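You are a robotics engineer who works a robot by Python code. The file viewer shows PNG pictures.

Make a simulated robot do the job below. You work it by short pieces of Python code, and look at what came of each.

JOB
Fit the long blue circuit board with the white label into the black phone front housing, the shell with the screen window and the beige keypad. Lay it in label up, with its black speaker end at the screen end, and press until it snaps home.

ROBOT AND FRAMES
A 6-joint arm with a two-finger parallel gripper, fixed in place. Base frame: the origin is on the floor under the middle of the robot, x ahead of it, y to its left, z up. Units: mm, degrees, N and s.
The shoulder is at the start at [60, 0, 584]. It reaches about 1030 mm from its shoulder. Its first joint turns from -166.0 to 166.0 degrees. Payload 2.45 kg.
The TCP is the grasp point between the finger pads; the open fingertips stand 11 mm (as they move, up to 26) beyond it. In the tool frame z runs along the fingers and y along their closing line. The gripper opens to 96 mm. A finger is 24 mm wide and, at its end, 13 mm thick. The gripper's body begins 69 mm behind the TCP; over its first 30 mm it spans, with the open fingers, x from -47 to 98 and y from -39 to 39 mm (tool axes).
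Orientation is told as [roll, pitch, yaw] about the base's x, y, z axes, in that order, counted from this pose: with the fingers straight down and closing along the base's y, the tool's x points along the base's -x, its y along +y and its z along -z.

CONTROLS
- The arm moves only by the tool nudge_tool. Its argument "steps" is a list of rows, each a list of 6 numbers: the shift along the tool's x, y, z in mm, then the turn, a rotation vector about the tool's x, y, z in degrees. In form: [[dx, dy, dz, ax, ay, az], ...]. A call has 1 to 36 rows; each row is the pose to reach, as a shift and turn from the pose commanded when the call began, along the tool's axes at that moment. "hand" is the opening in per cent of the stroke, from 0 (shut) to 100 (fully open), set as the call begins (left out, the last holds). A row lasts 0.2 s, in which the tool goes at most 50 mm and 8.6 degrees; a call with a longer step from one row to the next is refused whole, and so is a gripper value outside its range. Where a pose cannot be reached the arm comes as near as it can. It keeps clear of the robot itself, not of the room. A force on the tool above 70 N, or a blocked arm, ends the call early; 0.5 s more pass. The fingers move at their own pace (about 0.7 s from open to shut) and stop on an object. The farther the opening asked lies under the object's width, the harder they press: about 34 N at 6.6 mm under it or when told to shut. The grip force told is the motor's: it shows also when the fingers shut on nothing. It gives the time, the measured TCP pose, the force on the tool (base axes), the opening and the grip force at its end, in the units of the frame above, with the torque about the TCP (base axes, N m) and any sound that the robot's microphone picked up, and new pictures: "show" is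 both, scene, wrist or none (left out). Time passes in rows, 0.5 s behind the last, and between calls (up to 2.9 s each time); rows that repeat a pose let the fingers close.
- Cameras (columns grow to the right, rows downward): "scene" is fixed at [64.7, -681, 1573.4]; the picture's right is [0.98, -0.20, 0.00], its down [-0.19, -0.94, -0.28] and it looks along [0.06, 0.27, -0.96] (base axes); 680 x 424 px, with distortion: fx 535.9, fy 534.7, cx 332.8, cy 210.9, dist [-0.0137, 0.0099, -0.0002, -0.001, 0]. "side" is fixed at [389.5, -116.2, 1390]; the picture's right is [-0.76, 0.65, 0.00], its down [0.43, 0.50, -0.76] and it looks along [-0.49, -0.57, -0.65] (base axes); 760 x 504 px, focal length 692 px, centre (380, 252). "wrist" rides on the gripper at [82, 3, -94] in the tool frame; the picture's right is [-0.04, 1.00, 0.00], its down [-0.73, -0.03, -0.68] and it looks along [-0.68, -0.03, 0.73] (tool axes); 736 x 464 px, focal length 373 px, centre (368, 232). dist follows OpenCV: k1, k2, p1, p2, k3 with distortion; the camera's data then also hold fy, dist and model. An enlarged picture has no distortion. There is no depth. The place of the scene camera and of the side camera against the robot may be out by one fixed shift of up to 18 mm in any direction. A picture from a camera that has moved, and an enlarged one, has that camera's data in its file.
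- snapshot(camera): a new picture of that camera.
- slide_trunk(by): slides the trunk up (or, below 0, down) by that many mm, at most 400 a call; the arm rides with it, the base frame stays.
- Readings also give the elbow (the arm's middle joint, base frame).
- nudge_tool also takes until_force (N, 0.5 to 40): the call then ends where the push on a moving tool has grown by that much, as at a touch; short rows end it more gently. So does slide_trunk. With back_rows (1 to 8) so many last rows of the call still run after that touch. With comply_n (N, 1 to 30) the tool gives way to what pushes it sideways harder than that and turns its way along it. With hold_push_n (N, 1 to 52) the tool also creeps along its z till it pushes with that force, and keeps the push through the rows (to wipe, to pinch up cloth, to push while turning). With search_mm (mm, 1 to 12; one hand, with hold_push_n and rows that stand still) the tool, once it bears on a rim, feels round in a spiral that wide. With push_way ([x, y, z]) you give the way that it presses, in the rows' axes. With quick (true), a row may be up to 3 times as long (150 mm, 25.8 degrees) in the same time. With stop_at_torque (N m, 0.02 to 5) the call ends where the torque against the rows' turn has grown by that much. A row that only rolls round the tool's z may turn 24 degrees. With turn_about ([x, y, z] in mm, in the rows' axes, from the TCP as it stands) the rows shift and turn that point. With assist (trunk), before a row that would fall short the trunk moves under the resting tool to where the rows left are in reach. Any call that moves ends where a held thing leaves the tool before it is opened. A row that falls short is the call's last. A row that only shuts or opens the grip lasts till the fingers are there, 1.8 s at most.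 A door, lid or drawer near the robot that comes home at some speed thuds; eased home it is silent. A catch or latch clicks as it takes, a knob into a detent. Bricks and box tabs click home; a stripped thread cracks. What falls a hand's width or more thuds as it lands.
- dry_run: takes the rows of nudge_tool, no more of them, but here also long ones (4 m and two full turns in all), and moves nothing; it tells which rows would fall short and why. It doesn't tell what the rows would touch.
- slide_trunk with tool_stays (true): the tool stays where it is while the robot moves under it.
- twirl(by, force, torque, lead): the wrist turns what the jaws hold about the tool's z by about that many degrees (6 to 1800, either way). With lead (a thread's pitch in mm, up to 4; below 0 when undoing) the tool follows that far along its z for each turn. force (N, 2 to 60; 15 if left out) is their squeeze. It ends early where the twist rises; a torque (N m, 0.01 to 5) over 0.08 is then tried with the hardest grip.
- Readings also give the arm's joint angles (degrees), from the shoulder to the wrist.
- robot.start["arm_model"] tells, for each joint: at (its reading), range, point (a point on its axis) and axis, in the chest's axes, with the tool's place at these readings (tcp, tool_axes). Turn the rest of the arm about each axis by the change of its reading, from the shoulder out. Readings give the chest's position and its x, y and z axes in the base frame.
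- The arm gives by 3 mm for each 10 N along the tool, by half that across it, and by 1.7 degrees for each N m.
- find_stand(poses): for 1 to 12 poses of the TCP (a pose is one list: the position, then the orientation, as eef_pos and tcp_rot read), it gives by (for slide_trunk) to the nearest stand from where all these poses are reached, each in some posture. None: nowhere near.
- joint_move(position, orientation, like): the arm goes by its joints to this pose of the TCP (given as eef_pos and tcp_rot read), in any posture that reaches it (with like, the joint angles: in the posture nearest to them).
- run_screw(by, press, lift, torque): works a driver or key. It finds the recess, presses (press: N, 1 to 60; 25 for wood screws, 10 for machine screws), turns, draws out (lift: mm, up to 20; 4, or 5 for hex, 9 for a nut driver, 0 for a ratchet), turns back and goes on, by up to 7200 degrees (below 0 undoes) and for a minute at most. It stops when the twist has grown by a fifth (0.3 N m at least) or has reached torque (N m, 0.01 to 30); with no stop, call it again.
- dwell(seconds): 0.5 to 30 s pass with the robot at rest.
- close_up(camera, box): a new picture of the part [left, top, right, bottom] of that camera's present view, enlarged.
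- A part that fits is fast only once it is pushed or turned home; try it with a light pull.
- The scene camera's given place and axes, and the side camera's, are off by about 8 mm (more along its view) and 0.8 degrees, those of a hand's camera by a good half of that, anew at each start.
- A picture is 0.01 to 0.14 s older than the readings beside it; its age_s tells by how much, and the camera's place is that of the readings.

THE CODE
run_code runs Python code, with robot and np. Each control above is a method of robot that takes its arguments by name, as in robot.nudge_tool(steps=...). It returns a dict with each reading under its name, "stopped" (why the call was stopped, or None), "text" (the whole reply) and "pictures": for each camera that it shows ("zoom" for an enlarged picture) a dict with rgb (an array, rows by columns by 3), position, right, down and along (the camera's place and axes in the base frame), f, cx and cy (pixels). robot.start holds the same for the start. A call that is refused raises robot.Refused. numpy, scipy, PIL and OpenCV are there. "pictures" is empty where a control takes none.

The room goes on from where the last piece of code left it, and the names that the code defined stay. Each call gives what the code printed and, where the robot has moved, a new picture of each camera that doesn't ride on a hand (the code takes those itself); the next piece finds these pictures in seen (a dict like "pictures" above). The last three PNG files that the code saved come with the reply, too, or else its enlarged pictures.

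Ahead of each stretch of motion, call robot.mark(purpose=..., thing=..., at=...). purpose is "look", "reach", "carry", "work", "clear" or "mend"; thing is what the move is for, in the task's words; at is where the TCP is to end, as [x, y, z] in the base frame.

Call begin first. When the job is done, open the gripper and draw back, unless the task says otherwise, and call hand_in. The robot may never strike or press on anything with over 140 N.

Request:
begin()

```text
The code runs in /workdir/runs/start0.
time_s: 0.0
eef_pos: [81.7, -358.2, 979.4]
tcp_rot: [-0.2, 0.0, -0.2]
ft_force: [1.2, 0.4, -0.3]
ft_torque: [0.01, 0.0, -0.01]
grip_width: 96.2
grasp_force: 0.1
joint angles: [86.5, -1.5, 0.0, 66.1, 0.0, 115.2, -86.4]
elbow: [62.0, -28.8, 1002.0]
trunk travel left (down, up): [-119.0, 31.0]
chest position: [-0.2, 0.2, 583.6]
chest axes: [[1.0, -0.0004, 0.0], [0.0004, 1.0, 0.0], [0.0, 0.0, 1.0]]
at 0 s; pictures: scene, side
```

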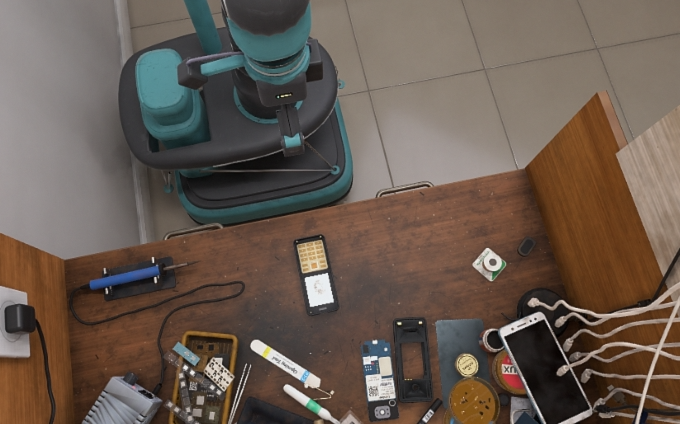

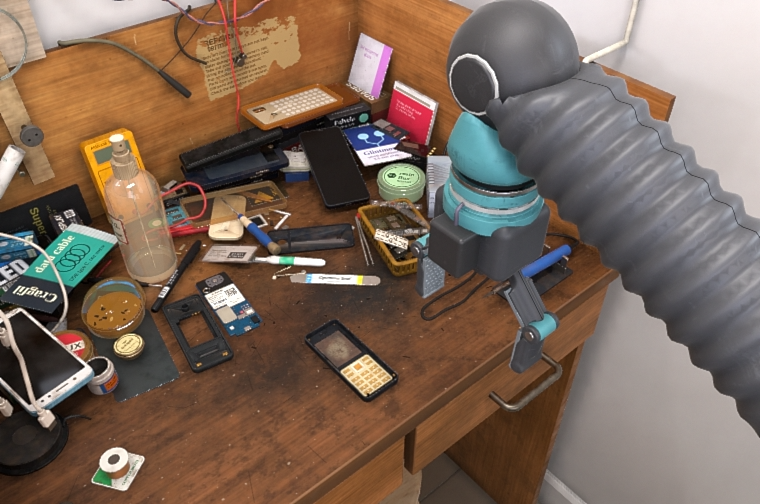

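```python
print(robot.start.keys())
print(robot.start['text'])
print(robot.start['arm_model'])
from PIL import Image
def save(p,name):
    Image.fromarray(p['rgb']).save(name)
def cam(p): return {k:v for k,v in p.items() if k!='rgb'}
for k,p in robot.start['pictures'].items(): print(k,cam(p))
z1=robot.close_up(camera='scene',box=[270,225,370,325])['pictures']['zoom']; save(z1,'z1.png'); print(cam(z1), z1['rgb'].shape)
z2=robot.close_up(camera='scene',box=[340,310,454,424])['pictures']['zoom']; save(z2,'z2.png'); print(cam(z2))
w0=robot.snapshot(camera='wrist'); print(w0['text']); w0=w0['pictures']['wrist']; save(w0,'w0.png'); print(cam(w0))
```

```text
dict_keys(['stopped', 'text', 'time_s', 'eef_pos', 'tcp_rot', 'ft_force', 'ft_torque', 'grip_width', 'grasp_force', 'joint angles', 'elbow', 'trunk travel left (down, up)', 'chest position', 'chest axes', 'pictures', 'arm_model'])
time_s: 0.0
eef_pos: [81.7, -358.2, 979.4]
tcp_rot: [-0.2, 0.0, -0.2]
ft_force: [1.2, 0.4, -0.3]
ft_torque: [0.01, 0.0, -0.01]
grip_width: 96.2
grasp_force: 0.1
joint angles: [86.5, -1.5, 0.0, 66.1, 0.0, 115.2, -86.4]
elbow: [62.0, -28.8, 1002.0]
trunk travel left (down, up): [-119.0, 31.0]
chest position: [-0.2, 0.2, 583.6]
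chest axes: [[1.0, -0.0004, 0.0], [0.0004, 1.0, 0.0], [0.0, 0.0, 1.0]]
{'at': [86.5, -1.52, 0.0, 66.13, 0.0, 115.16, -86.44], 'range': [[-164.0, 164.0], [-84.0, 118.0], [0.0, 0.0], [2.0, 147.0], [-164.0, 164.0], [-115.0, 115.0], [-172.0, 172.0]], 'point': [[60.0, 0.0, -174.9], [60.0, 0.0, 0.1], [59.8, 3.3, 124.8], [61.8, -28.9, 417.0], [67.5, -122.6, 505.9], [81.9, -358.0, 617.8], [81.9, -358.3, 547.8]], 'axis': [[0.0, 0.0, -1.0], [0.9981, 0.0611, 0.0], [0.0, 0.0, 0.0], [0.9981, 0.0611, 0.0], [0.0552, -0.9017, 0.4288], [0.9981, 0.061, -0.0001], [0.0002, -0.004, -1.0]], 'slides': [False, False, False, False, False, False, False], 'tcp': [82.0, -358.9, 396.2], 'tool_axes': [[-1.0, 0.001, -0.0002], [0.001, 1.0, -0.004], [0.0002, -0.004, -1.0]]}
scene {'position': array([  64.7, -681. , 1573.4]), 'right': array([ 0.9799, -0.1995,  0.    ]), 'down': array([-0.1916, -0.9409, -0.2794]), 'along': array([ 0.0557,  0.2738, -0.9602]), 'f': 535.9, 'cx': 332.8, 'cy': 210.9, 'fy': 534.7, 'dist': array([-0.0137,  0.0099, -0.0002, -0.001 ,  0.    ]), 'model': 'radial', 'age_s': 0.074}
wrist {'position': array([ 2.0000e-01, -3.5510e+02,  1.0723e+03]), 'right': array([ 0.0416,  0.9991, -0.0053]), 'down': array([ 0.7338, -0.0269,  0.6788]), 'along': array([ 0.6781, -0.0321, -0.7342]), 'f': 373.2, 'cx': 368.0, 'cy': 232.0, 'age_s': 0.081}
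side {'position': array([ 389.5, -116.2, 1390. ]), 'right': array([-0.7602,  0.6497,  0.    ]), 'down': array([ 0.4252,  0.4976, -0.756 ]), 'along': array([-0.4912, -0.5747, -0.6545]), 'f': 692.4, 'cx': 380.0, 'cy': 252.0, 'age_s': 0.087}
{'position': array([  64.7, -681. , 1573.4]), 'right': array([ 0.9799, -0.1995,  0.    ]), 'down': array([-0.1916, -0.9409, -0.2794]), 'along': array([ 0.0557,  0.2738, -0.9602]), 'f': 2262.4, 'cx': 393.9, 'cy': -59.8, 'age_s': 0.074} (423, 680, 3)
{'position': array([  64.7, -681. , 1573.4]), 'right': array([ 0.9799, -0.1995,  0.    ]), 'down': array([-0.1916, -0.9409, -0.2794]), 'along': array([ 0.0557,  0.2738, -0.9602]), 'f': 1975.5, 'cx': 102.3, 'cy': -366.5, 'age_s': 0.074}
taken
{'position': array([ 2.0000e-01, -3.5510e+02,  1.0723e+03]), 'right': array([ 0.0416,  0.9991, -0.0053]), 'down': array([ 0.7338, -0.0269,  0.6788]), 'along': array([ 0.6781, -0.0321, -0.7342]), 'f': 373.2, 'cx': 368.0, 'cy': 232.0, 'age_s': 0.081}
at 0 s; pictures: z1.png, z2.png, w0.png
```

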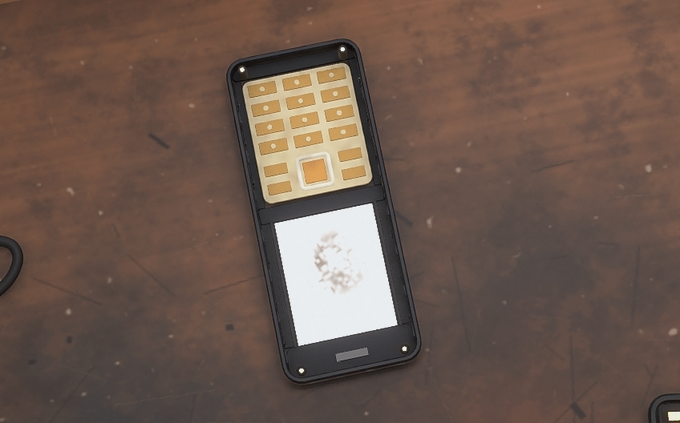

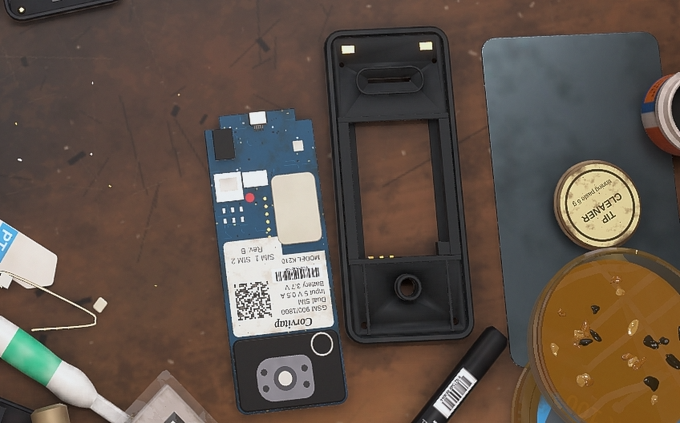

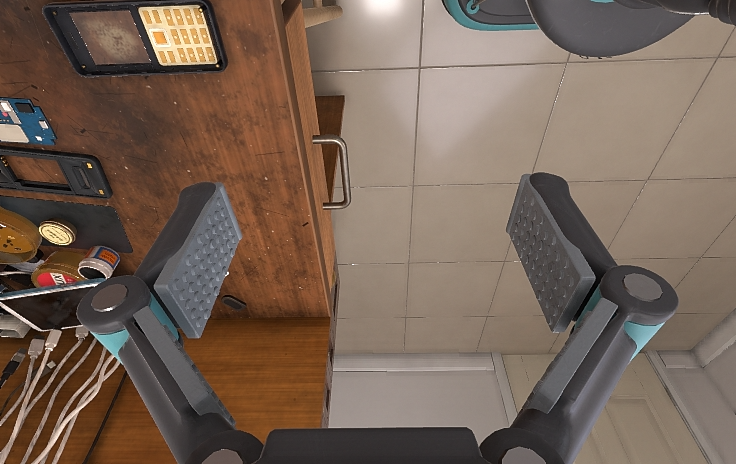

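```python
def cu(camera,box,name):
    p=robot.close_up(camera=camera,box=box)['pictures']['zoom']; save(p,name); print(name,p['rgb'].shape,p['f'],p['cx'],p['cy']); return p
s1=cu('side',[290,315,416,407],'s1.png')
s2=cu('side',[165,262,291,346],'s2.png')
w1=cu('wrist',[30,0,240,110],'w1.png')
```

```text
s1.png (504, 760, 3) 3793.0 527.9 -345.1
s2.png (504, 760, 3) 4154.2 1292.0 -60.0
w1.png (464, 736, 3) 1308.0 1184.6 813.1
at 0 s; pictures: s1.png, s2.png, w1.png
```

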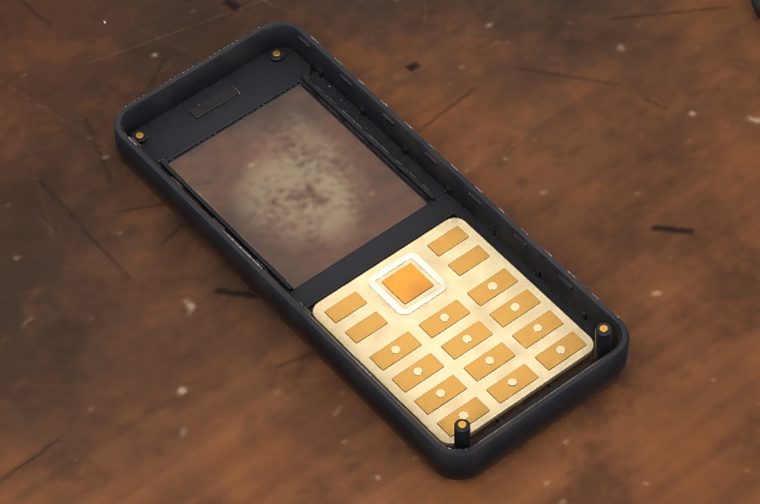

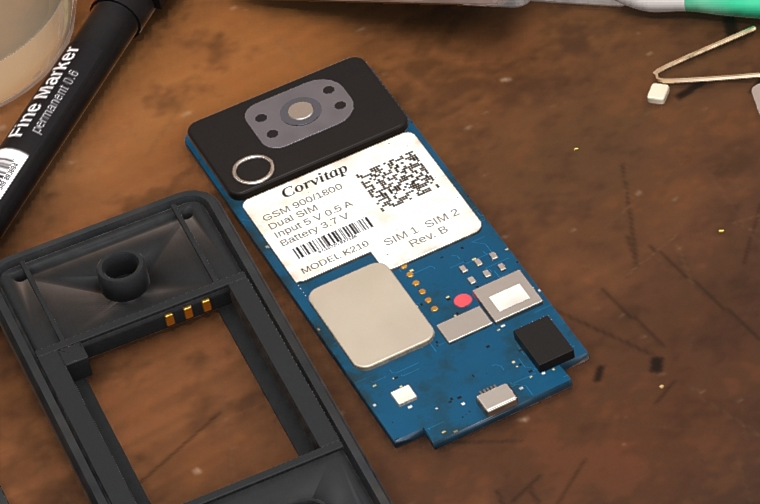

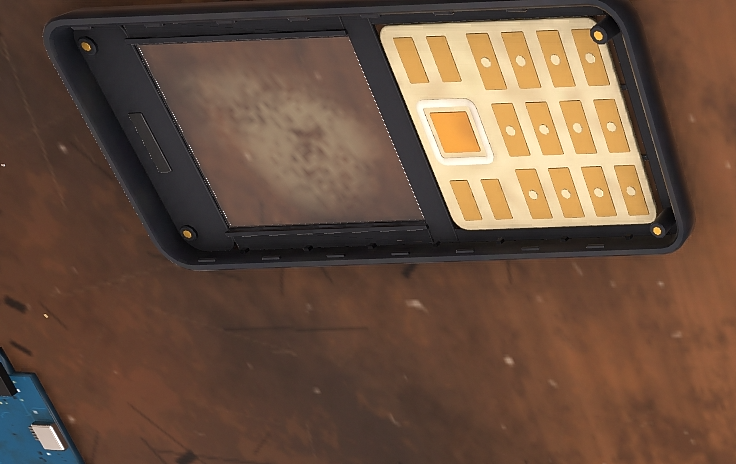

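```python
def ray(p,uv):
    d=np.array(p['along'])+np.array(p['right'])*(uv[0]-p['cx'])/p['f']+np.array(p['down'])*(uv[1]-p['cy'])/p.get('fy',p['f'])
    return np.array(p['position'],float),d/np.linalg.norm(d)
def tri(obs):
    A=np.zeros((3,3));b=np.zeros(3);rs=[ray(p,uv) for p,uv in obs]
    for o,d in rs:
        M=np.eye(3)-np.outer(d,d);A+=M;b+=M@o
    x=np.linalg.solve(A,b)
    return x,[round(float(np.linalg.norm(np.cross(x-o,d))),2) for o,d in rs]
def onz(p,uv,z):
    o,d=ray(p,uv);return o+d*(z-o[2])/d[2]
def proj(p,X):
    v=np.array(X)-p['position'];z=v@p['along']
    return np.array([p['cx']+p['f']*(v@p['right'])/z,p['cy']+p['f']*(v@p['down'])/z]).T
np.set_printoptions(precision=2,suppress=True)
# posts: keypad end -x, keypad end +x, screen end -x, screen end +x
H_sc=[(242,70),(342.5,49),(301.5,370.5),(404.5,348.5)]
H_sd=[(603.5,328),(462,424.5),(276.5,54),(139.5,135)]
H_w=[(598.5,35.5),(657,230.5),(86,46.5),(187,233.5)]
for a,b,c in zip(H_sc,H_sd,H_w):
    print(tri([(z1,a),(s1,b)]),tri([(z1,a),(w1,c)]),tri([(s1,b),(w1,c)]))
B=[((250,197.5),(463,300)),((285,378),(301,110)),((322,343.5),(253,169)),((297.5,146),(403,394)),((257,118),(496,397)),((205,131),(588,357)),((311,120),(394,442))]
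for a,b in B: print(tri([(z2,a),(s2,b)]))
```

```text
(array([  48.35, -489.23,  767.71]), [1.25, 1.25]) (array([  54.23, -484.45,  761.07]), [7.48, 7.48]) (array([  58.03, -476.62,  783.36]), [3.33, 3.33])
(array([  86.2 , -489.04,  767.67]), [1.72, 1.72]) (array([  92.09, -483.84,  764.74]), [8.04, 8.04]) (array([  95.01, -477.07,  782.64]), [3.31, 3.31])
(array([  49.32, -599.28,  761.97]), [1.46, 1.46]) (array([  53.96, -596.47,  756.07]), [6.18, 6.18]) (array([  57.36, -587.33,  772.3 ]), [3.69, 3.69])
(array([  86.96, -599.22,  762.18]), [1.88, 1.88]) (array([  91.8 , -595.67,  757.62]), [6.68, 6.68]) (array([  94.47, -587.59,  772.19]), [3.82, 3.82])
(array([ 124.51, -689.67,  764.21]), [2.29, 2.29])
(array([ 122.74, -757.01,  769.45]), [2.39, 2.39])
(array([ 139.68, -747.86,  768.97]), [2.59, 2.59])
(array([ 147.71, -674.46,  764.22]), [2.76, 2.76])
(array([ 134.17, -660.71,  765.13]), [2.64, 2.64])
(array([ 112.61, -661.2 ,  761.69]), [2.19, 2.19])
(array([ 155.42, -665.72,  762.56]), [2.75, 2.75])
at 0 s; pictures: none, as the robot has not moved
```

```python
z3=cu('scene',[330,353,443,424],'z3.png')
s3=cu('side',[400,220,580,390],'s3.png')
s4=cu('side',[60,110,360,400],'s4.png')
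```

```text
z3.png (423, 680, 3) 3166.4 21.2 -842.5
s3.png (504, 760, 3) 2052.7 53.9 94.9
s4.png (504, 760, 3) 1203.3 660.4 246.8
at 0 s; pictures: z3.png, s3.png, s4.png
```

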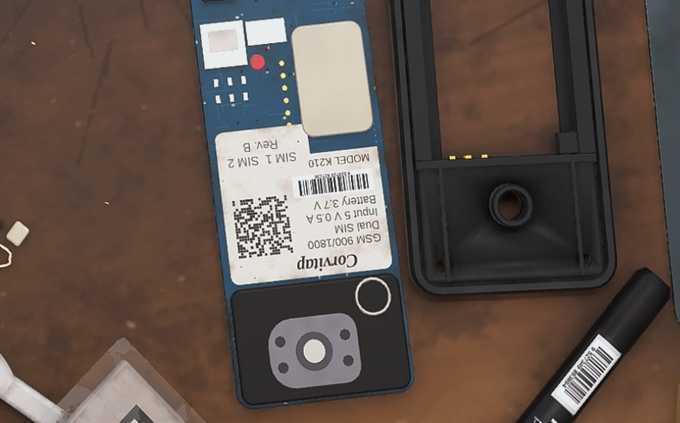

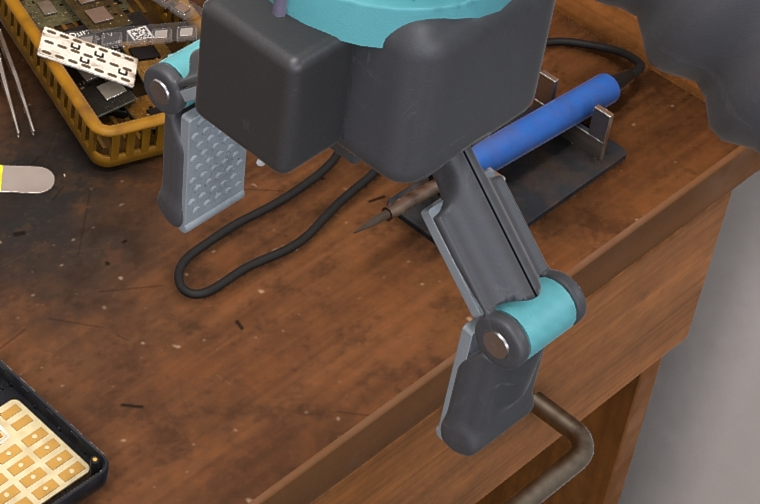

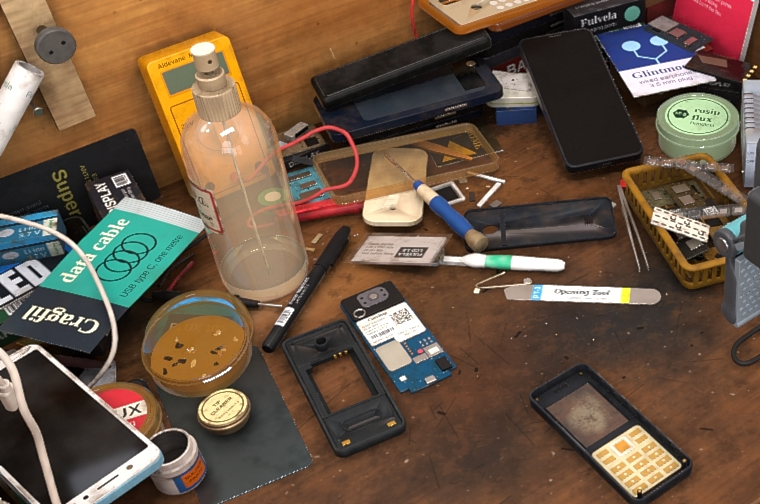

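```python
import cv2
# table specks
for a,b in [((93,83),(661,386)),((110,186),(None,None))][:1]:
    print(tri([(z2,a),(s2,b)]))
print(tri([(z3,(34,43.5)),(s2,(721,230.5))]), tri([(z3,(107,203)),(s2,(576,148.5))]))
print(tri([(z1,(159,141)),(s1,(673,230))]), tri([(z1,(230,327)),(s1,(413,66))]), tri([(z1,(429,224)),(s1,(183,391))]))
print('bottle base',onz(s4,(265,275),757))
for z in (880,900,920,940): print(onz(s4,(203,50),z))
def ortho(p,x0,x1,y0,y1,z,s):
    xs=x0+(np.arange(int((x1-x0)*s))+.5)/s; ys=y1-(np.arange(int((y1-y0)*s))+.5)/s
    X,Y=np.meshgrid(xs,ys); P=np.stack([X.ravel(),Y.ravel(),np.full(X.size,z)],1)
    uv=proj(p,P).reshape(X.shape+(2,)).astype(np.float32)
    return cv2.remap(p['rgb'],uv[...,0]-.5,uv[...,1]-.5,cv2.INTER_CUBIC)
def grid(im,x0,x1,y0,y1,s,step=20):
    im=im.copy()
    for x in range(int(np.ceil(x0/step)*step),int(x1),step):
        u=int((x-x0)*s); cv2.line(im,(u,0),(u,im.shape[0]),(0,255,0),1); cv2.putText(im,str(x),(u+2,12),0,.4,(255,255,0),1)
    for y in range(int(np.ceil(y0/step)*step),int(y1),step):
        v=int((y1-y)*s); cv2.line(im,(0,v),(im.shape[1],v),(0,255,0),1); cv2.putText(im,str(y),(2,v-2),0,.4,(255,255,0),1)
    return im
Image.fromarray(grid(ortho(s4,0,260,-900,-620,760,3),0,260,-900,-620,3)).save('o1.png')
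Image.fromarray(grid(ortho(z2,70,220,-780,-640,762,6),70,220,-780,-640,6,10)).save('o2.png')
```

```text
(array([  87.95, -641.38,  756.83]), [19.37, 19.37])
(array([  70.92, -674.25,  761.67]), [1.72, 1.72]) (array([  81.  , -714.49,  762.88]), [1.91, 1.91])
(array([  13.2 , -506.54,  756.51]), [0.94, 0.94]) (array([  26.86, -578.7 ,  759.1 ]), [1.14, 1.14]) (array([ 107.78, -554.25,  733.79]), [4.09, 4.09])
bottle base [ 171.57 -847.42  757.  ]
[ 128.4  -983.77  880.  ]
[ 138.64 -949.75  900.  ]
[ 148.88 -915.72  920.  ]
[ 159.12 -881.7   940.  ]
at 0 s; pictures: o1.png, o2.png
```

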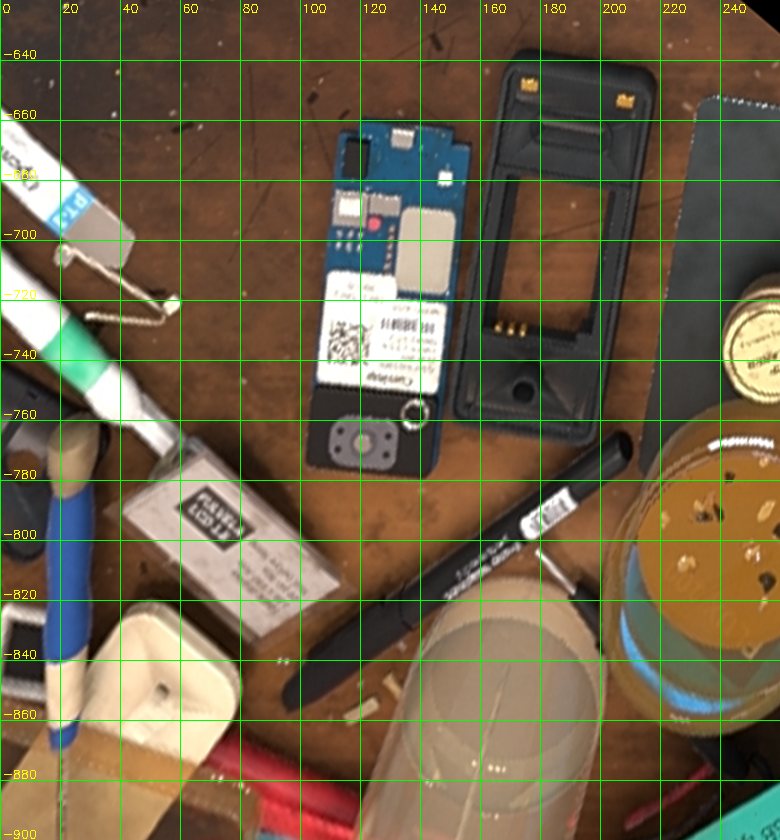

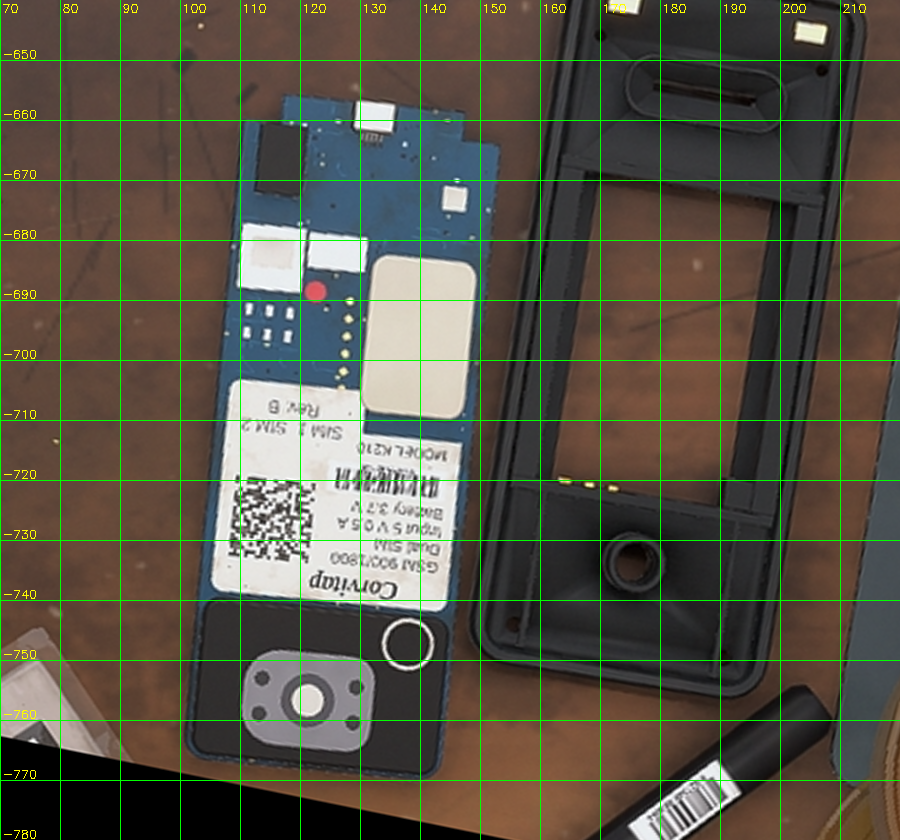

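```python
f0L=cu('wrist',[120,170,300,350],'f0L.png')
f0R=cu('wrist',[470,162,650,342],'f0R.png')
w2=cu('wrist',[0,0,368,232],'w2.png')
```

```text
f0L.png (464, 736, 3) 962.0 775.3 159.8
f0R.png (464, 736, 3) 962.0 -126.9 180.4
w2.png (464, 736, 3) 746.4 736.0 464.0
at 0 s; pictures: f0L.png, f0R.png, w2.png
```

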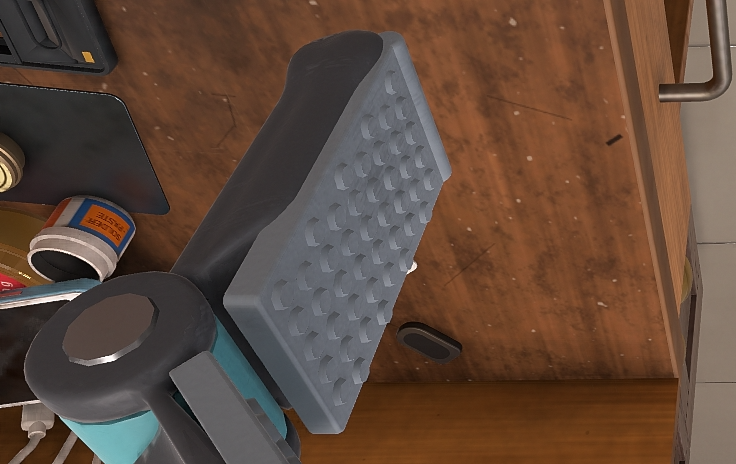

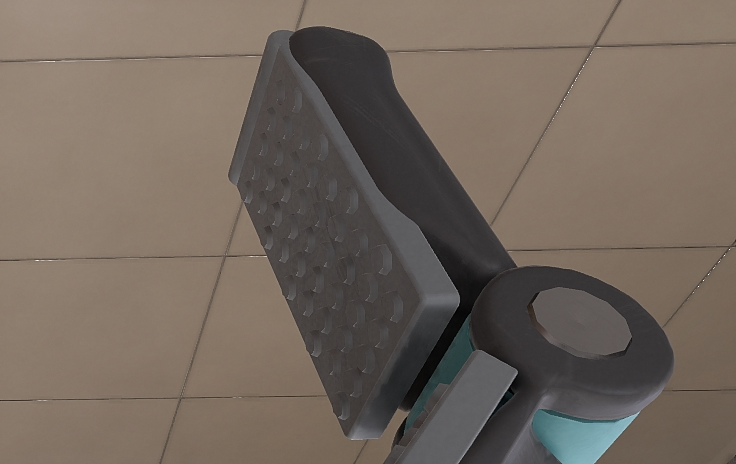

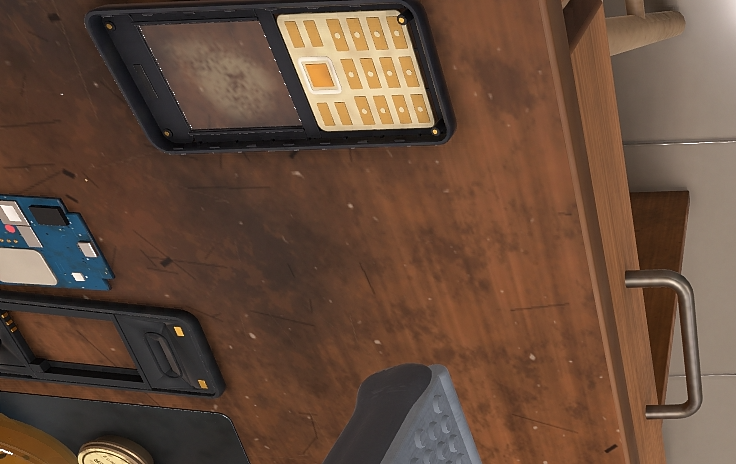

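```python
from scipy.spatial.transform import Rotation as Rot
from scipy.optimize import least_squares
R0=np.diag([-1.,1,-1])
def Rof(rpy): return Rot.from_euler('xyz',rpy,degrees=True).as_matrix()@R0
def totool(p,r):
    R=Rof(r['tcp_rot']);q=dict(p)
    q['position']=R.T@(np.array(p['position'])-np.array(r['eef_pos']))
    for k in('right','down','along'): q[k]=R.T@np.array(p[k])
    return q
r0=robot.start
L=totool(f0L,r0);Rr=totool(f0R,r0); 
np.set_printoptions(precision=4);print(cam(L));np.set_printoptions(precision=2)
def ony(p,uv,y):
    o,d=ray(p,uv);return o+d*(y-o[1])/d[1]
for a,b in [((401,35),(270,34)),((451,174),(229,179)),((343,431),(348,438)),((256,300),(424,299))]:
    print(ony(L,a,-48.1),ony(Rr,b,48.1))
cmdP=np.array(r0['eef_pos'],float);cmdR=Rof(r0['tcp_rot'])
def rows_for(poses):
    return [list(map(float,np.r_[cmdR.T@(np.array(P)-cmdP),Rot.from_matrix(cmdR.T@R).as_rotvec(degrees=True)])) for P,R in poses]
def path(P,rpy=None,n=8,via=None):
    R1=cmdR if rpy is None else (Rof(rpy) if np.ndim(rpy)==1 else rpy); rv=Rot.from_matrix(cmdR.T@R1).as_rotvec()
    pts=[cmdP]+[np.array(v,float) for v in (via or [])]+[np.array(P,float)]
    out=[]
    for i in range(1,n+1):
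        t=i/n; s=t*t*(3-2*t)
        q=list(pts)
        while len(q)>1: q=[a*(1-s)+b*s for a,b in zip(q,q[1:])]
        out.append((q[0],cmdR@Rot.from_rotvec(rv*s).as_matrix()))
    return out
print(robot.dry_run(steps=rows_for([((85,-540,850),Rof([0,0,0])),((122,-755,830),Rof([0,0,-5])),((122,-755,780),Rof([0,0,-5])),((70,-590,780),Rof([0,0,0]))]))['text'])
```

```text
{'position': array([ 81.5103,   2.4912, -92.9093]), 'right': array([-0.0381,  0.9993,  0.0018]), 'down': array([-0.7339, -0.0267, -0.6787]), 'along': array([-0.6782, -0.0272,  0.7343]), 'f': 962.0, 'cx': 775.3, 'cy': 159.8, 'age_s': 0.081}
[ 11.83 -48.1    7.86] [13.27 48.1   5.34]
[-12.36 -48.1    7.55] [-10.52  48.1    5.08]
[ -9.27 -48.1  -36.21] [ -7.28  48.1  -37.91]
[ 13.7  -48.1  -36.65] [ 14.96  48.1  -38.05]
would fall short: row 2, 3, 4 (row 2: joint 5 at its end (1 is at the shoulder); short by 115.0 mm and 3.0 degrees; another posture of the arm reaches the last pose; with assist the robot looks for a place from which the rows are in reach)
at 0 s; pictures: scene, side
```

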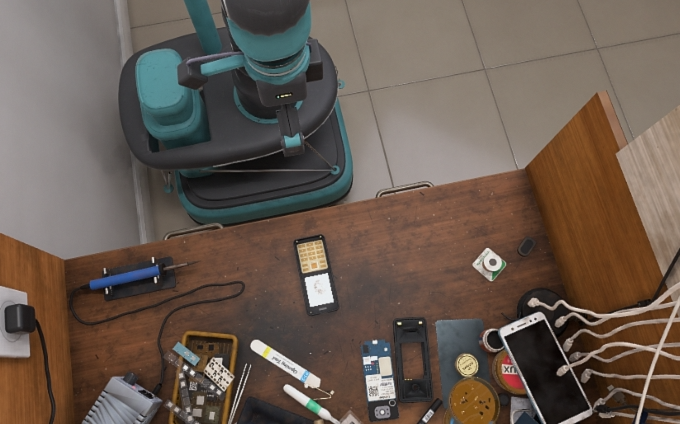

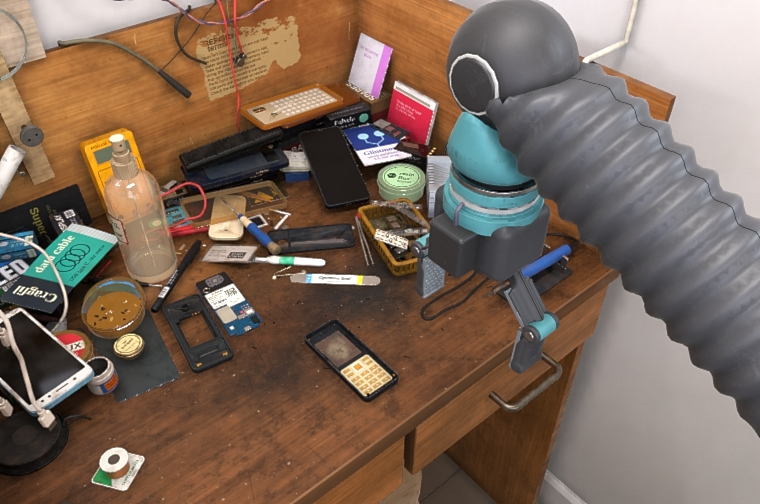

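```python
def Rt(yaw,tilt):  # tilt: fingers point away from the camera side
    return Rof([0,0,yaw])@Rot.from_euler('y',-tilt,degrees=True).as_matrix()
print(Rt(-90,15))
log=[]
def go(poses,**kw):
    global cmdP,cmdR,last
    r=robot.nudge_tool(steps=rows_for(poses),**kw)
    if r['stopped']: cmdP=np.array(r['eef_pos'],float);cmdR=Rof(r['tcp_rot'])
    else: cmdP,cmdR=np.array(poses[-1][0],float),poses[-1][1]
    last=r;log.append(r);print(r['text']);return r
robot.mark(purpose='reach',thing='blue circuit board',at=[78,-515,850])
r=robot.slide_trunk(by=30,tool_stays=True);print(r['text'])
cmdP=np.array(r['eef_pos'],float);cmdR=Rof(r['tcp_rot'])
ps=path((78,-515,850),Rt(-90,0),n=17,via=[(80,-480,950)])
print(robot.dry_run(steps=rows_for(ps+[((125,-680,840),Rt(-95,10)),((123,-750,810),Rt(-95,18)),((123,-755,790),Rt(-95,18))]))['text'])
```

```text
[[-0.    1.    0.  ]
 [ 0.97  0.   -0.26]
 [-0.26  0.   -0.97]]
time_s: 1.0
eef_pos: [81.6, -358.4, 979.1]
tcp_rot: [-0.2, 0.0, -0.2]
ft_force: [-0.5, -0.1, 0.7]
ft_torque: [0.03, 0.0, 0.01]
grip_width: 96.2
grasp_force: 0.1
joint angles: [86.5, -3.8, 0.0, 73.8, 0.0, 109.9, -86.5]
elbow: [58.8, -9.7, 1033.6]
trunk travel left (down, up): [-149.0, 1.0]
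chest position: [-1.0, 0.2, 614.6]
chest axes: [[1.0, 0.0001, 0.0], [-0.0001, 1.0, 0.0], [0.0, 0.0, 1.0]]
every row is in reach
at 1 s; pictures: scene, side
```

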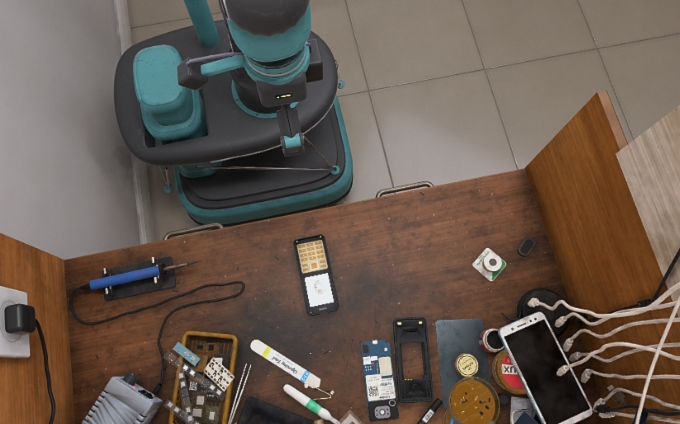

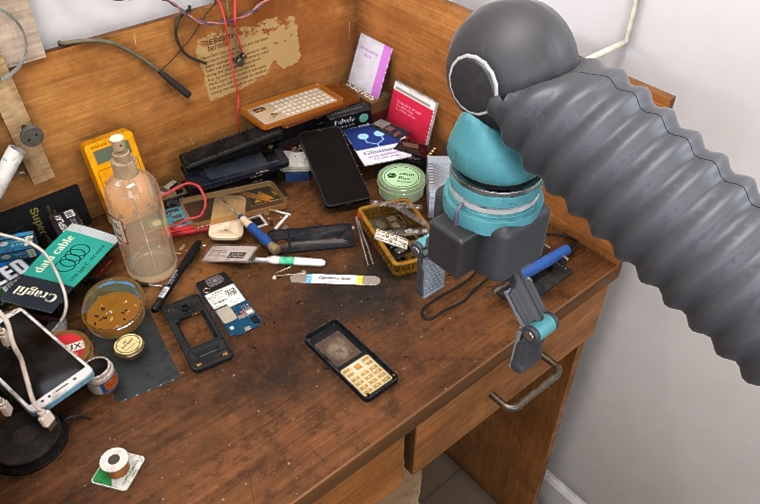

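```python
rA=go(ps,hand=54,show='wrist')
wA=rA['pictures']['wrist'];save(wA,'wA.png');print(cam(wA))
```

```text
time_s: 4.6
eef_pos: [79.5, -515.6, 851.0]
tcp_rot: [0.1, -0.1, -89.8]
ft_force: [0.0, -0.8, 0.2]
ft_torque: [0.01, 0.01, 0.02]
grip_width: 50.9
grasp_force: 0.1
joint angles: [88.0, 13.3, 0.0, 73.2, 0.0, 93.5, 1.9]
elbow: [65.3, -137.7, 1008.2]
joints allow a turn about the tool's z of: [170.0, -170.0]
trunk travel left (down, up): [-149.0, 1.0]
chest position: [-1.0, 0.1, 614.1]
chest axes: [[1.0, 0.0, 0.0], [0.0, 1.0, 0.0002], [0.0, -0.0002, 1.0]]
{'position': array([  82.3, -434.1,  942.9]), 'right': array([ 1.  , -0.04,  0.  ]), 'down': array([-0.03, -0.73,  0.68]), 'along': array([-0.03, -0.68, -0.73]), 'f': 373.2, 'cx': 368.0, 'cy': 232.0, 'age_s': 0.062}
at 5 s; pictures: scene, side, wA.png
```

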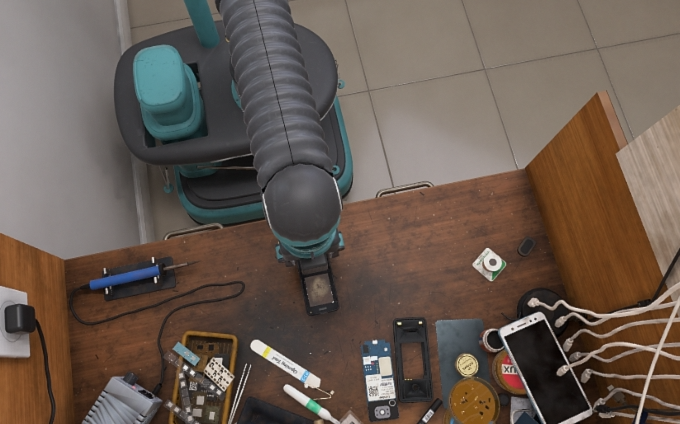

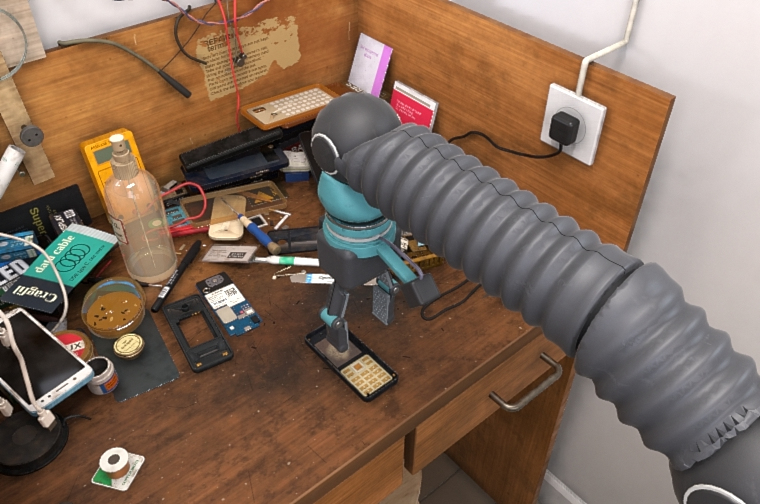

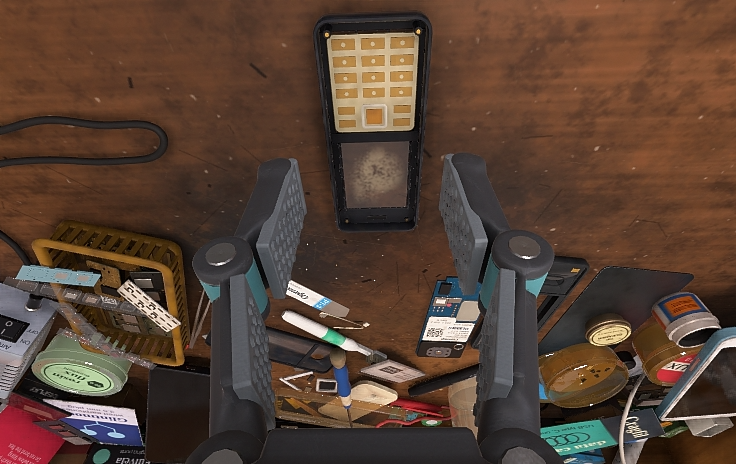

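```python
Af=cu('wrist',[200,140,540,354],'Af.png')
AfL=cu('wrist',[225,150,348,227],'AfL.png')
AfR=cu('wrist',[400,145,523,222],'AfR.png')
Ah=cu('wrist',[184,5,552,237],'Ah.png')
Am=cu('wrist',[306,80,440,164],'Am.png')
As=cu('side',[290,270,440,370],'As.png')
Aq=[cu('wrist',b,'tmp.png') for b in ([0,0,368,232],[368,0,736,232],[368,232,736,464],[0,232,368,464])]
A1=cu('wrist',[306,6,440,90],'A1.png')
A2=cu('wrist',[312,158,438,237],'A2.png')
A3=cu('wrist',[380,272,520,362],'A3.png')
```

```text
Af.png (464, 736, 3) 807.9 363.7 199.5
AfL.png (464, 736, 3) 2233.2 855.7 492.3
AfR.png (464, 736, 3) 2233.2 -191.5 522.2
Ah.png (464, 736, 3) 746.4 368.0 454.0
Am.png (464, 736, 3) 2049.9 340.5 836.2
As.png (504, 760, 3) 3489.5 455.6 -90.7
tmp.png (464, 736, 3) 746.4 736.0 464.0
tmp.png (464, 736, 3) 746.4 0.0 464.0
tmp.png (464, 736, 3) 746.4 0.0 0.0
tmp.png (464, 736, 3) 746.4 736.0 0.0
A1.png (464, 736, 3) 2049.9 340.5 1242.6
A2.png (464, 736, 3) 2180.0 327.1 433.5
A3.png (464, 736, 3) 1924.1 -54.8 -206.2
at 5 s; pictures: A1.png, A2.png, A3.png
```

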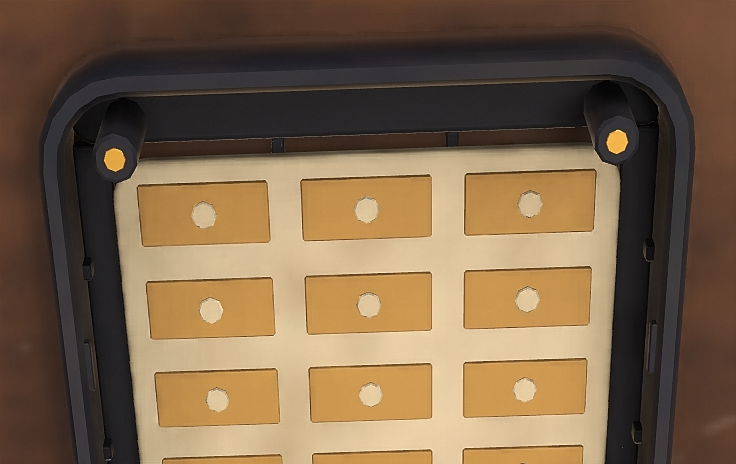

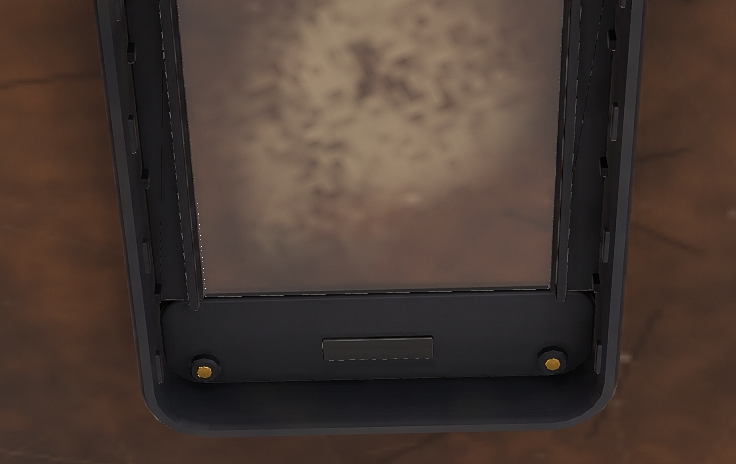

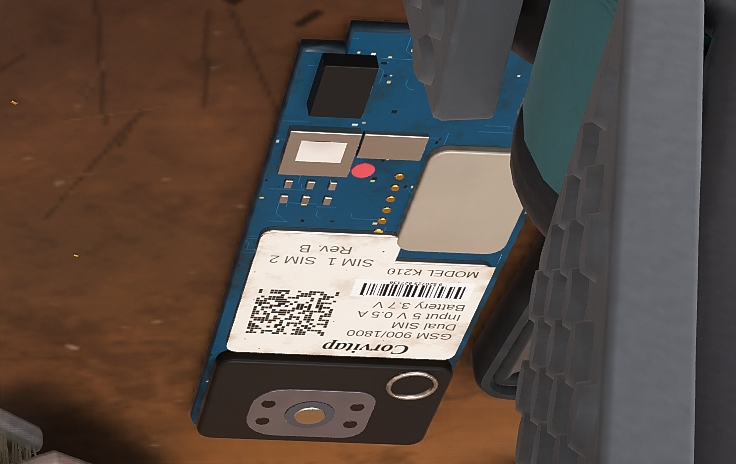

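View /workdir/runs/start0/Ah.png

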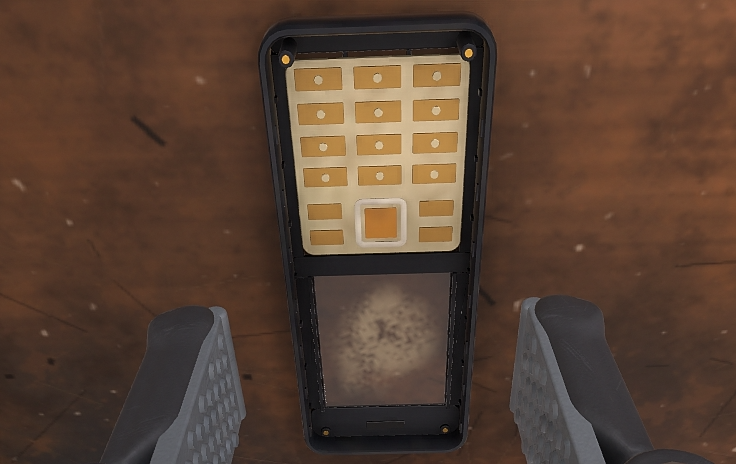

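View /workdir/runs/start0/AfL.png

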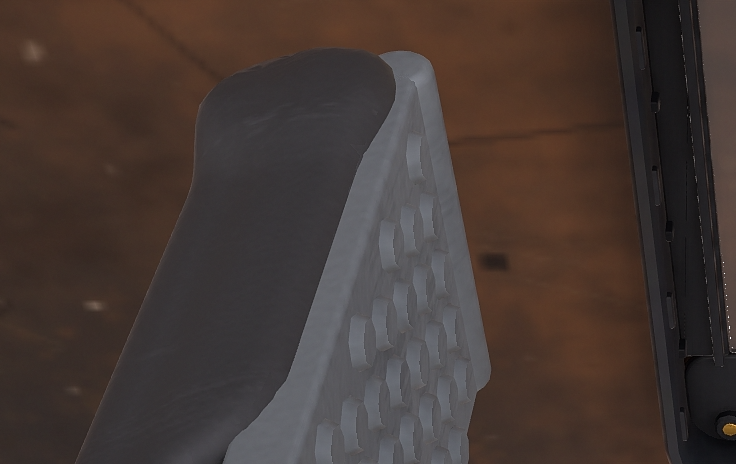

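View /workdir/runs/start0/AfR.png

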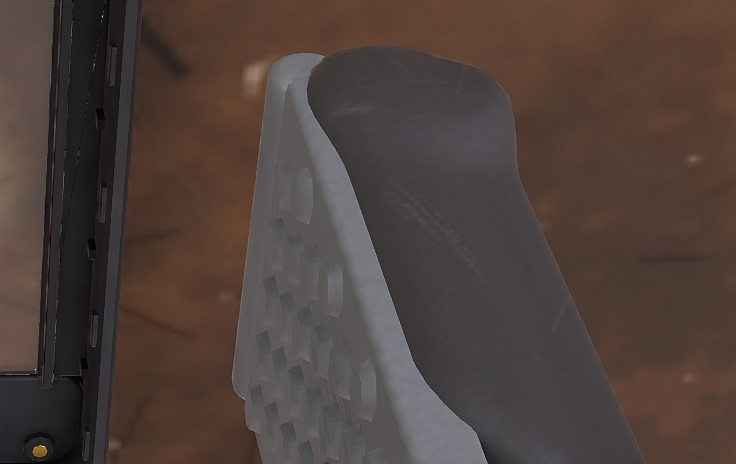

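View /workdir/runs/start0/As.png

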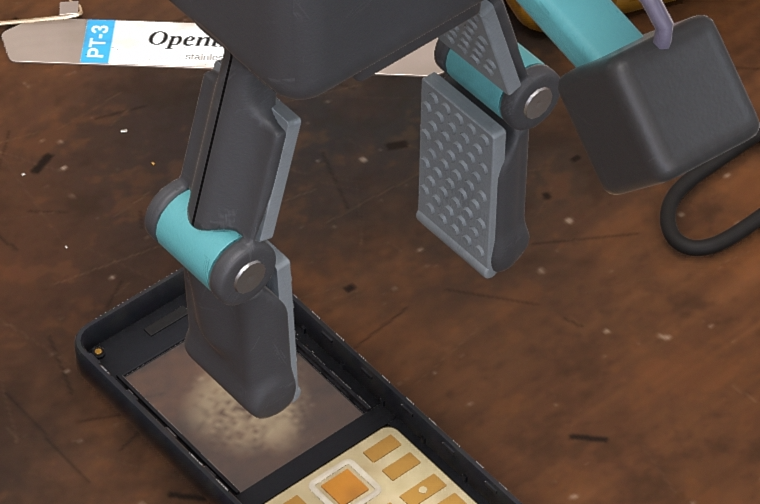

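View /workdir/runs/start0/Af.png

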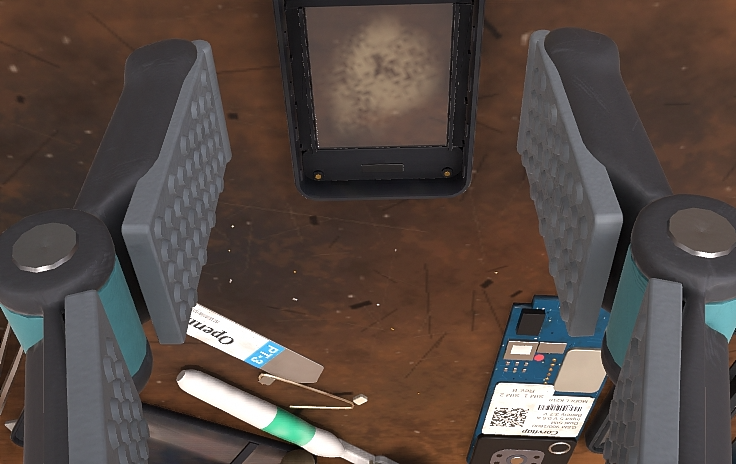

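```python
np.set_printoptions(precision=4);print(cam(totool(wA,rA)));np.set_printoptions(precision=2)
def blob(p,uv,r):
    im=p['rgb'].astype(float);u,v=int(uv[0]),int(uv[1]);Rr=int(r*1.7+2)
    u0,v0=max(u-Rr,0),max(v-Rr,0);w=im[v0:v+Rr+1,u0:u+Rr+1]
    yy,xx=np.mgrid[:w.shape[0],:w.shape[1]];xx=xx+u0+.5;yy=yy+v0+.5;d=np.hypot(xx-uv[0],yy-uv[1])
    fg=np.median(w[d<=max(r*.45,1)],0);bg=np.median(w[(d>r*1.25)&(d<r*1.6+1)],0)
    t=((w-bg)@(fg-bg))/((fg-bg)@(fg-bg)); m=np.clip((t-.3)/.4,0,1)*(d<r*1.35+.5)
    c=np.array([(m*xx).sum(),(m*yy).sum()])/m.sum()
    if np.hypot(*(c-uv))>2.5: print('big shift',uv,c)
    return c
for p in (z1,z2,z3): p['cam']='scene'
for p in (s1,s2,s3,s4,As): p['cam']='side'
for p in (w0,w1,w2,f0L,f0R): p['cam']='w0'
for p in [wA,A1,A2,A3,Ah,Am,Af,AfL,AfR]+Aq: p['cam']='wA'
reads={'w0':r0,'wA':rA}
OBS={}
def add(n,p,uv,r=None,s=1.0): OBS.setdefault(n,[]).append((p,blob(p,np.array(uv,float),r) if r else np.array(uv,float),s))
for i,(a,b,c) in enumerate(zip(H_sc,H_sd,H_w)):
    add(f'P{i}',z1,a,2.5);add(f'P{i}',s1,b,4);add(f'P{i}',w1,c,4.5)
add('P0',A1,(114.5,160),11);add('P1',A1,(617,141.5),11);add('P2',A2,(204.5,371.5),7);add('P3',A2,(552.5,364.5),7)
for i,(a,b,c,d) in enumerate([((203.5,214.5),(262,89),(560.5,349.5),(590,58)),((366.5,209.5),(297,82),(512.5,381.5),(611,126)),((524.5,389.5),(339,113),(418,371),(565.5,193.5))]):
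    add(f'K{i}',A1,a,12);add(f'K{i}',z1,b,2.7);add(f'K{i}',s1,c,4.3);add(f'K{i}',w1,d,4.5)
add('red',z3,(257.5,62),7.5);add('red',s2,(463,300),9);add('red',A3,(363,170.5),11);add('red',w2,(10.5,228.5),4.5)
add('spk',z3,(314.5,351),11.5);add('spk',s2,(301,110));add('spk',A3,(309,415))
add('ring',z3,(373,296.5));add('ring',s2,(253,169));add('ring',A3,(413,385))
add('t1',z3,(34,43.5),2);add('t1',s2,(721,230.5),2.5);add('t1',A3,(14,102),3);add('t2',z3,(107,203),1.5);add('t2',s2,(576,148.5),2);add('t2',A3,(76.5,255.5),2)
add('t3',z1,(159,141));add('t3',s1,(673,230));add('t3',Ah,(148,131))
add('t4',z1,(230,327),4);add('t4',s1,(413,66),6);add('t4',AfL,(493,261),13)
# finger points: (pic, uv, side, corner key, opening key)
FO=[]
for a,b,k in [((401,35),(270,34),'tn'),((451,174),(229,179),'tf')]:
    FO+= [(f0L,a,-1,k,'w0'),(f0R,b,1,k,'w0')]
for a,b,k in [((431,62),(271,66),'tn'),((490,378),(233,388),'tf')]:
    FO+= [(AfL,a,-1,k,'wA'),(AfR,b,1,k,'wA')]
FO+=[(As,(488,275),-1,'tn','wA'),(As,(418,216),-1,'tf','wA'),(s3,(186,230),-1,'tf','w0'),(s3,(244,196),-1,'tn','w0')]
HE=totool(w0,r0); HEp=HE['position']; HER=np.stack([HE['right'],HE['down'],HE['along']],1)
def camR(p):
    U,_,V=np.linalg.svd(np.stack([p['right'],p['down'],p['along']],1));return U@V
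def corr(p,C):
    q=dict(p);k=p['cam'];c=C['wrist'] if k[0]=='w' else C[k]
    R=camR(p);pos=np.array(p['position'])+R@c[:3];R=R@Rot.from_rotvec(c[3:],degrees=True).as_matrix()
    if k[0]=='w' and k in C:
        pos=pos+C[k][:3];R=Rot.from_rotvec(C[k][3:],degrees=True).as_matrix()@R
    q['position']=pos;q['right'],q['down'],q['along']=R.T;return q
def bundle(verbose=True):
    global C,X,FP
    names=list(OBS);ws=list(reads);cams=['wrist','scene','side']+ws
    fws=sorted({f[4] for f in FO})
    x0=np.r_[np.zeros(6*len(cams)),[11.5,0],[11 if w=='w0' else 23 for w in fws],np.concatenate([tri([(p,uv) for p,uv,s in OBS[n]])[0] for n in names])]
    def un(x):
        C={k:x[6*i:6*i+6] for i,k in enumerate(cams)};o=6*len(cams)
        F=dict(hw=x[o],dy=x[o+1],**{w:x[o+2+i] for i,w in enumerate(fws)});o+=2+len(fws)
        return C,F,{n:x[o+3*i:o+3*i+3] for i,n in enumerate(names)}
    def res(x,show=False):
        C,F,X=un(x);out=[];cache={}
        def cc(p):
            if id(p) not in cache: cache[id(p)]=corr(p,C)
            return cache[id(p)]
        for n in names:
            es=[proj(cc(p),X[n])-uv for p,uv,s in OBS[n]]
            out+=[e/o[2] for e,o in zip(es,OBS[n])]
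            if show: print(n,X[n],[round(float(np.hypot(*e)),1) for e in es])
        for p,uv,sd,k,w in FO:
            r=reads[w];t=np.array([F['hw']*(1 if k=='tn' else -1),sd*(r['grip_width']/2+F['dy']),F[w]])
            e=proj(cc(p),np.array(r['eef_pos'])+Rof(r['tcp_rot'])@t)-uv;out.append(e/2.5)
            if show: print(w,sd,k,e)
        out+=[C['wrist'][:3]/3,C['wrist'][3:]/.5]
        for k in('scene','side'): out+=[C[k][:3]/12,C[k][3:]/.8]
        for w in ws: out+=[C[w][:3]/.3,C[w][3:]/.06]
        out.append([(F['hw']-11.5)/.7,F['dy']/.7,(F['w0']-10.3)/1.5])
        return np.concatenate(out)
    s=least_squares(res,x0,loss='soft_l1',f_scale=1.5);C,FP,X=un(s.x)
    if verbose: res(s.x,True);print(C,FP,s.cost)
bundle()
```

```text
{'position': array([ 81.3292,   3.2451, -92.0366]), 'right': array([-0.0435,  0.9991,  0.0012]), 'down': array([-0.7342, -0.0312, -0.6783]), 'along': array([-0.6776, -0.0304,  0.7347]), 'f': 373.2, 'cx': 368.0, 'cy': 232.0, 'age_s': 0.062}
P0 [  61.85 -479.81  768.94] [0.1, 0.3, 0.4, 0.3]
P1 [ 100.11 -479.71  769.1 ] [0.2, 0.1, 0.4, 0.1]
P2 [  62.02 -592.33  760.09] [0.2, 0.4, 0.4, 0.4]
P3 [ 100.26 -592.29  760.11] [0.1, 0.2, 0.3, 0.2]
K0 [  67.72 -486.57  760.24] [0.1, 0.1, 0.1, 0.2]
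K1 [  81.02 -486.54  760.37] [0.2, 0.3, 0.3, 0.2]
K2 [  94.31 -501.4   760.42] [0.1, 0.2, 0.0, 0.2]
red [ 138.07 -685.37  759.53] [0.0, 0.2, 0.1, 0.6]
spk [ 136.01 -755.06  763.  ] [0.5, 0.3, 0.3]
ring [ 153.37 -745.66  762.71] [0.3, 0.6, 0.6]
t1 [  83.51 -669.29  757.61] [0.3, 0.5, 0.3]
t2 [  93.62 -710.89  757.67] [0.1, 0.5, 0.4]
t3 [  25.98 -497.59  756.99] [0.0, 0.1, 0.2]
t4 [  39.22 -571.42  757.12] [0.2, 0.2, 0.1]
w0 -1 tn [ 0.03 -1.62]
w0 1 tn [2.05 2.64]
w0 -1 tf [-0.07 -3.24]
w0 1 tf [-0.06 -0.35]
wA -1 tn [-1.   -0.23]
wA 1 tn [0.54 0.69]
wA -1 tf [ 0.82 -0.47]
wA 1 tf [-0.7   0.44]
wA -1 tn [-1.84  1.61]
wA -1 tf [-2.03 -0.01]
w0 -1 tf [1.54 0.29]
w0 -1 tn [ 2.92 -2.41]
{'wrist': array([-0.95, -2.69,  1.95, -0.42,  0.11, -0.46]), 'scene': array([  5.46,  -7.33, -19.28,   0.33,   0.57,   0.13]), 'side': array([ -1.66,   4.64, -13.56,  -0.31,  -0.15,  -0.31]), 'w0': array([-0.06,  0.18,  0.05, -0.  , -0.02, -0.03]), 'wA': array([-0.19, -0.05, -0.08,  0.01, -0.  ,  0.03])} {'hw': np.float64(12.068210332019374), 'dy': np.float64(0.3883003108806313), 'w0': np.float64(9.844141442415525), 'wA': np.float64(23.64181531837359)} 11.320493830447107
at 5 s; pictures: none, as the robot has not moved
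```

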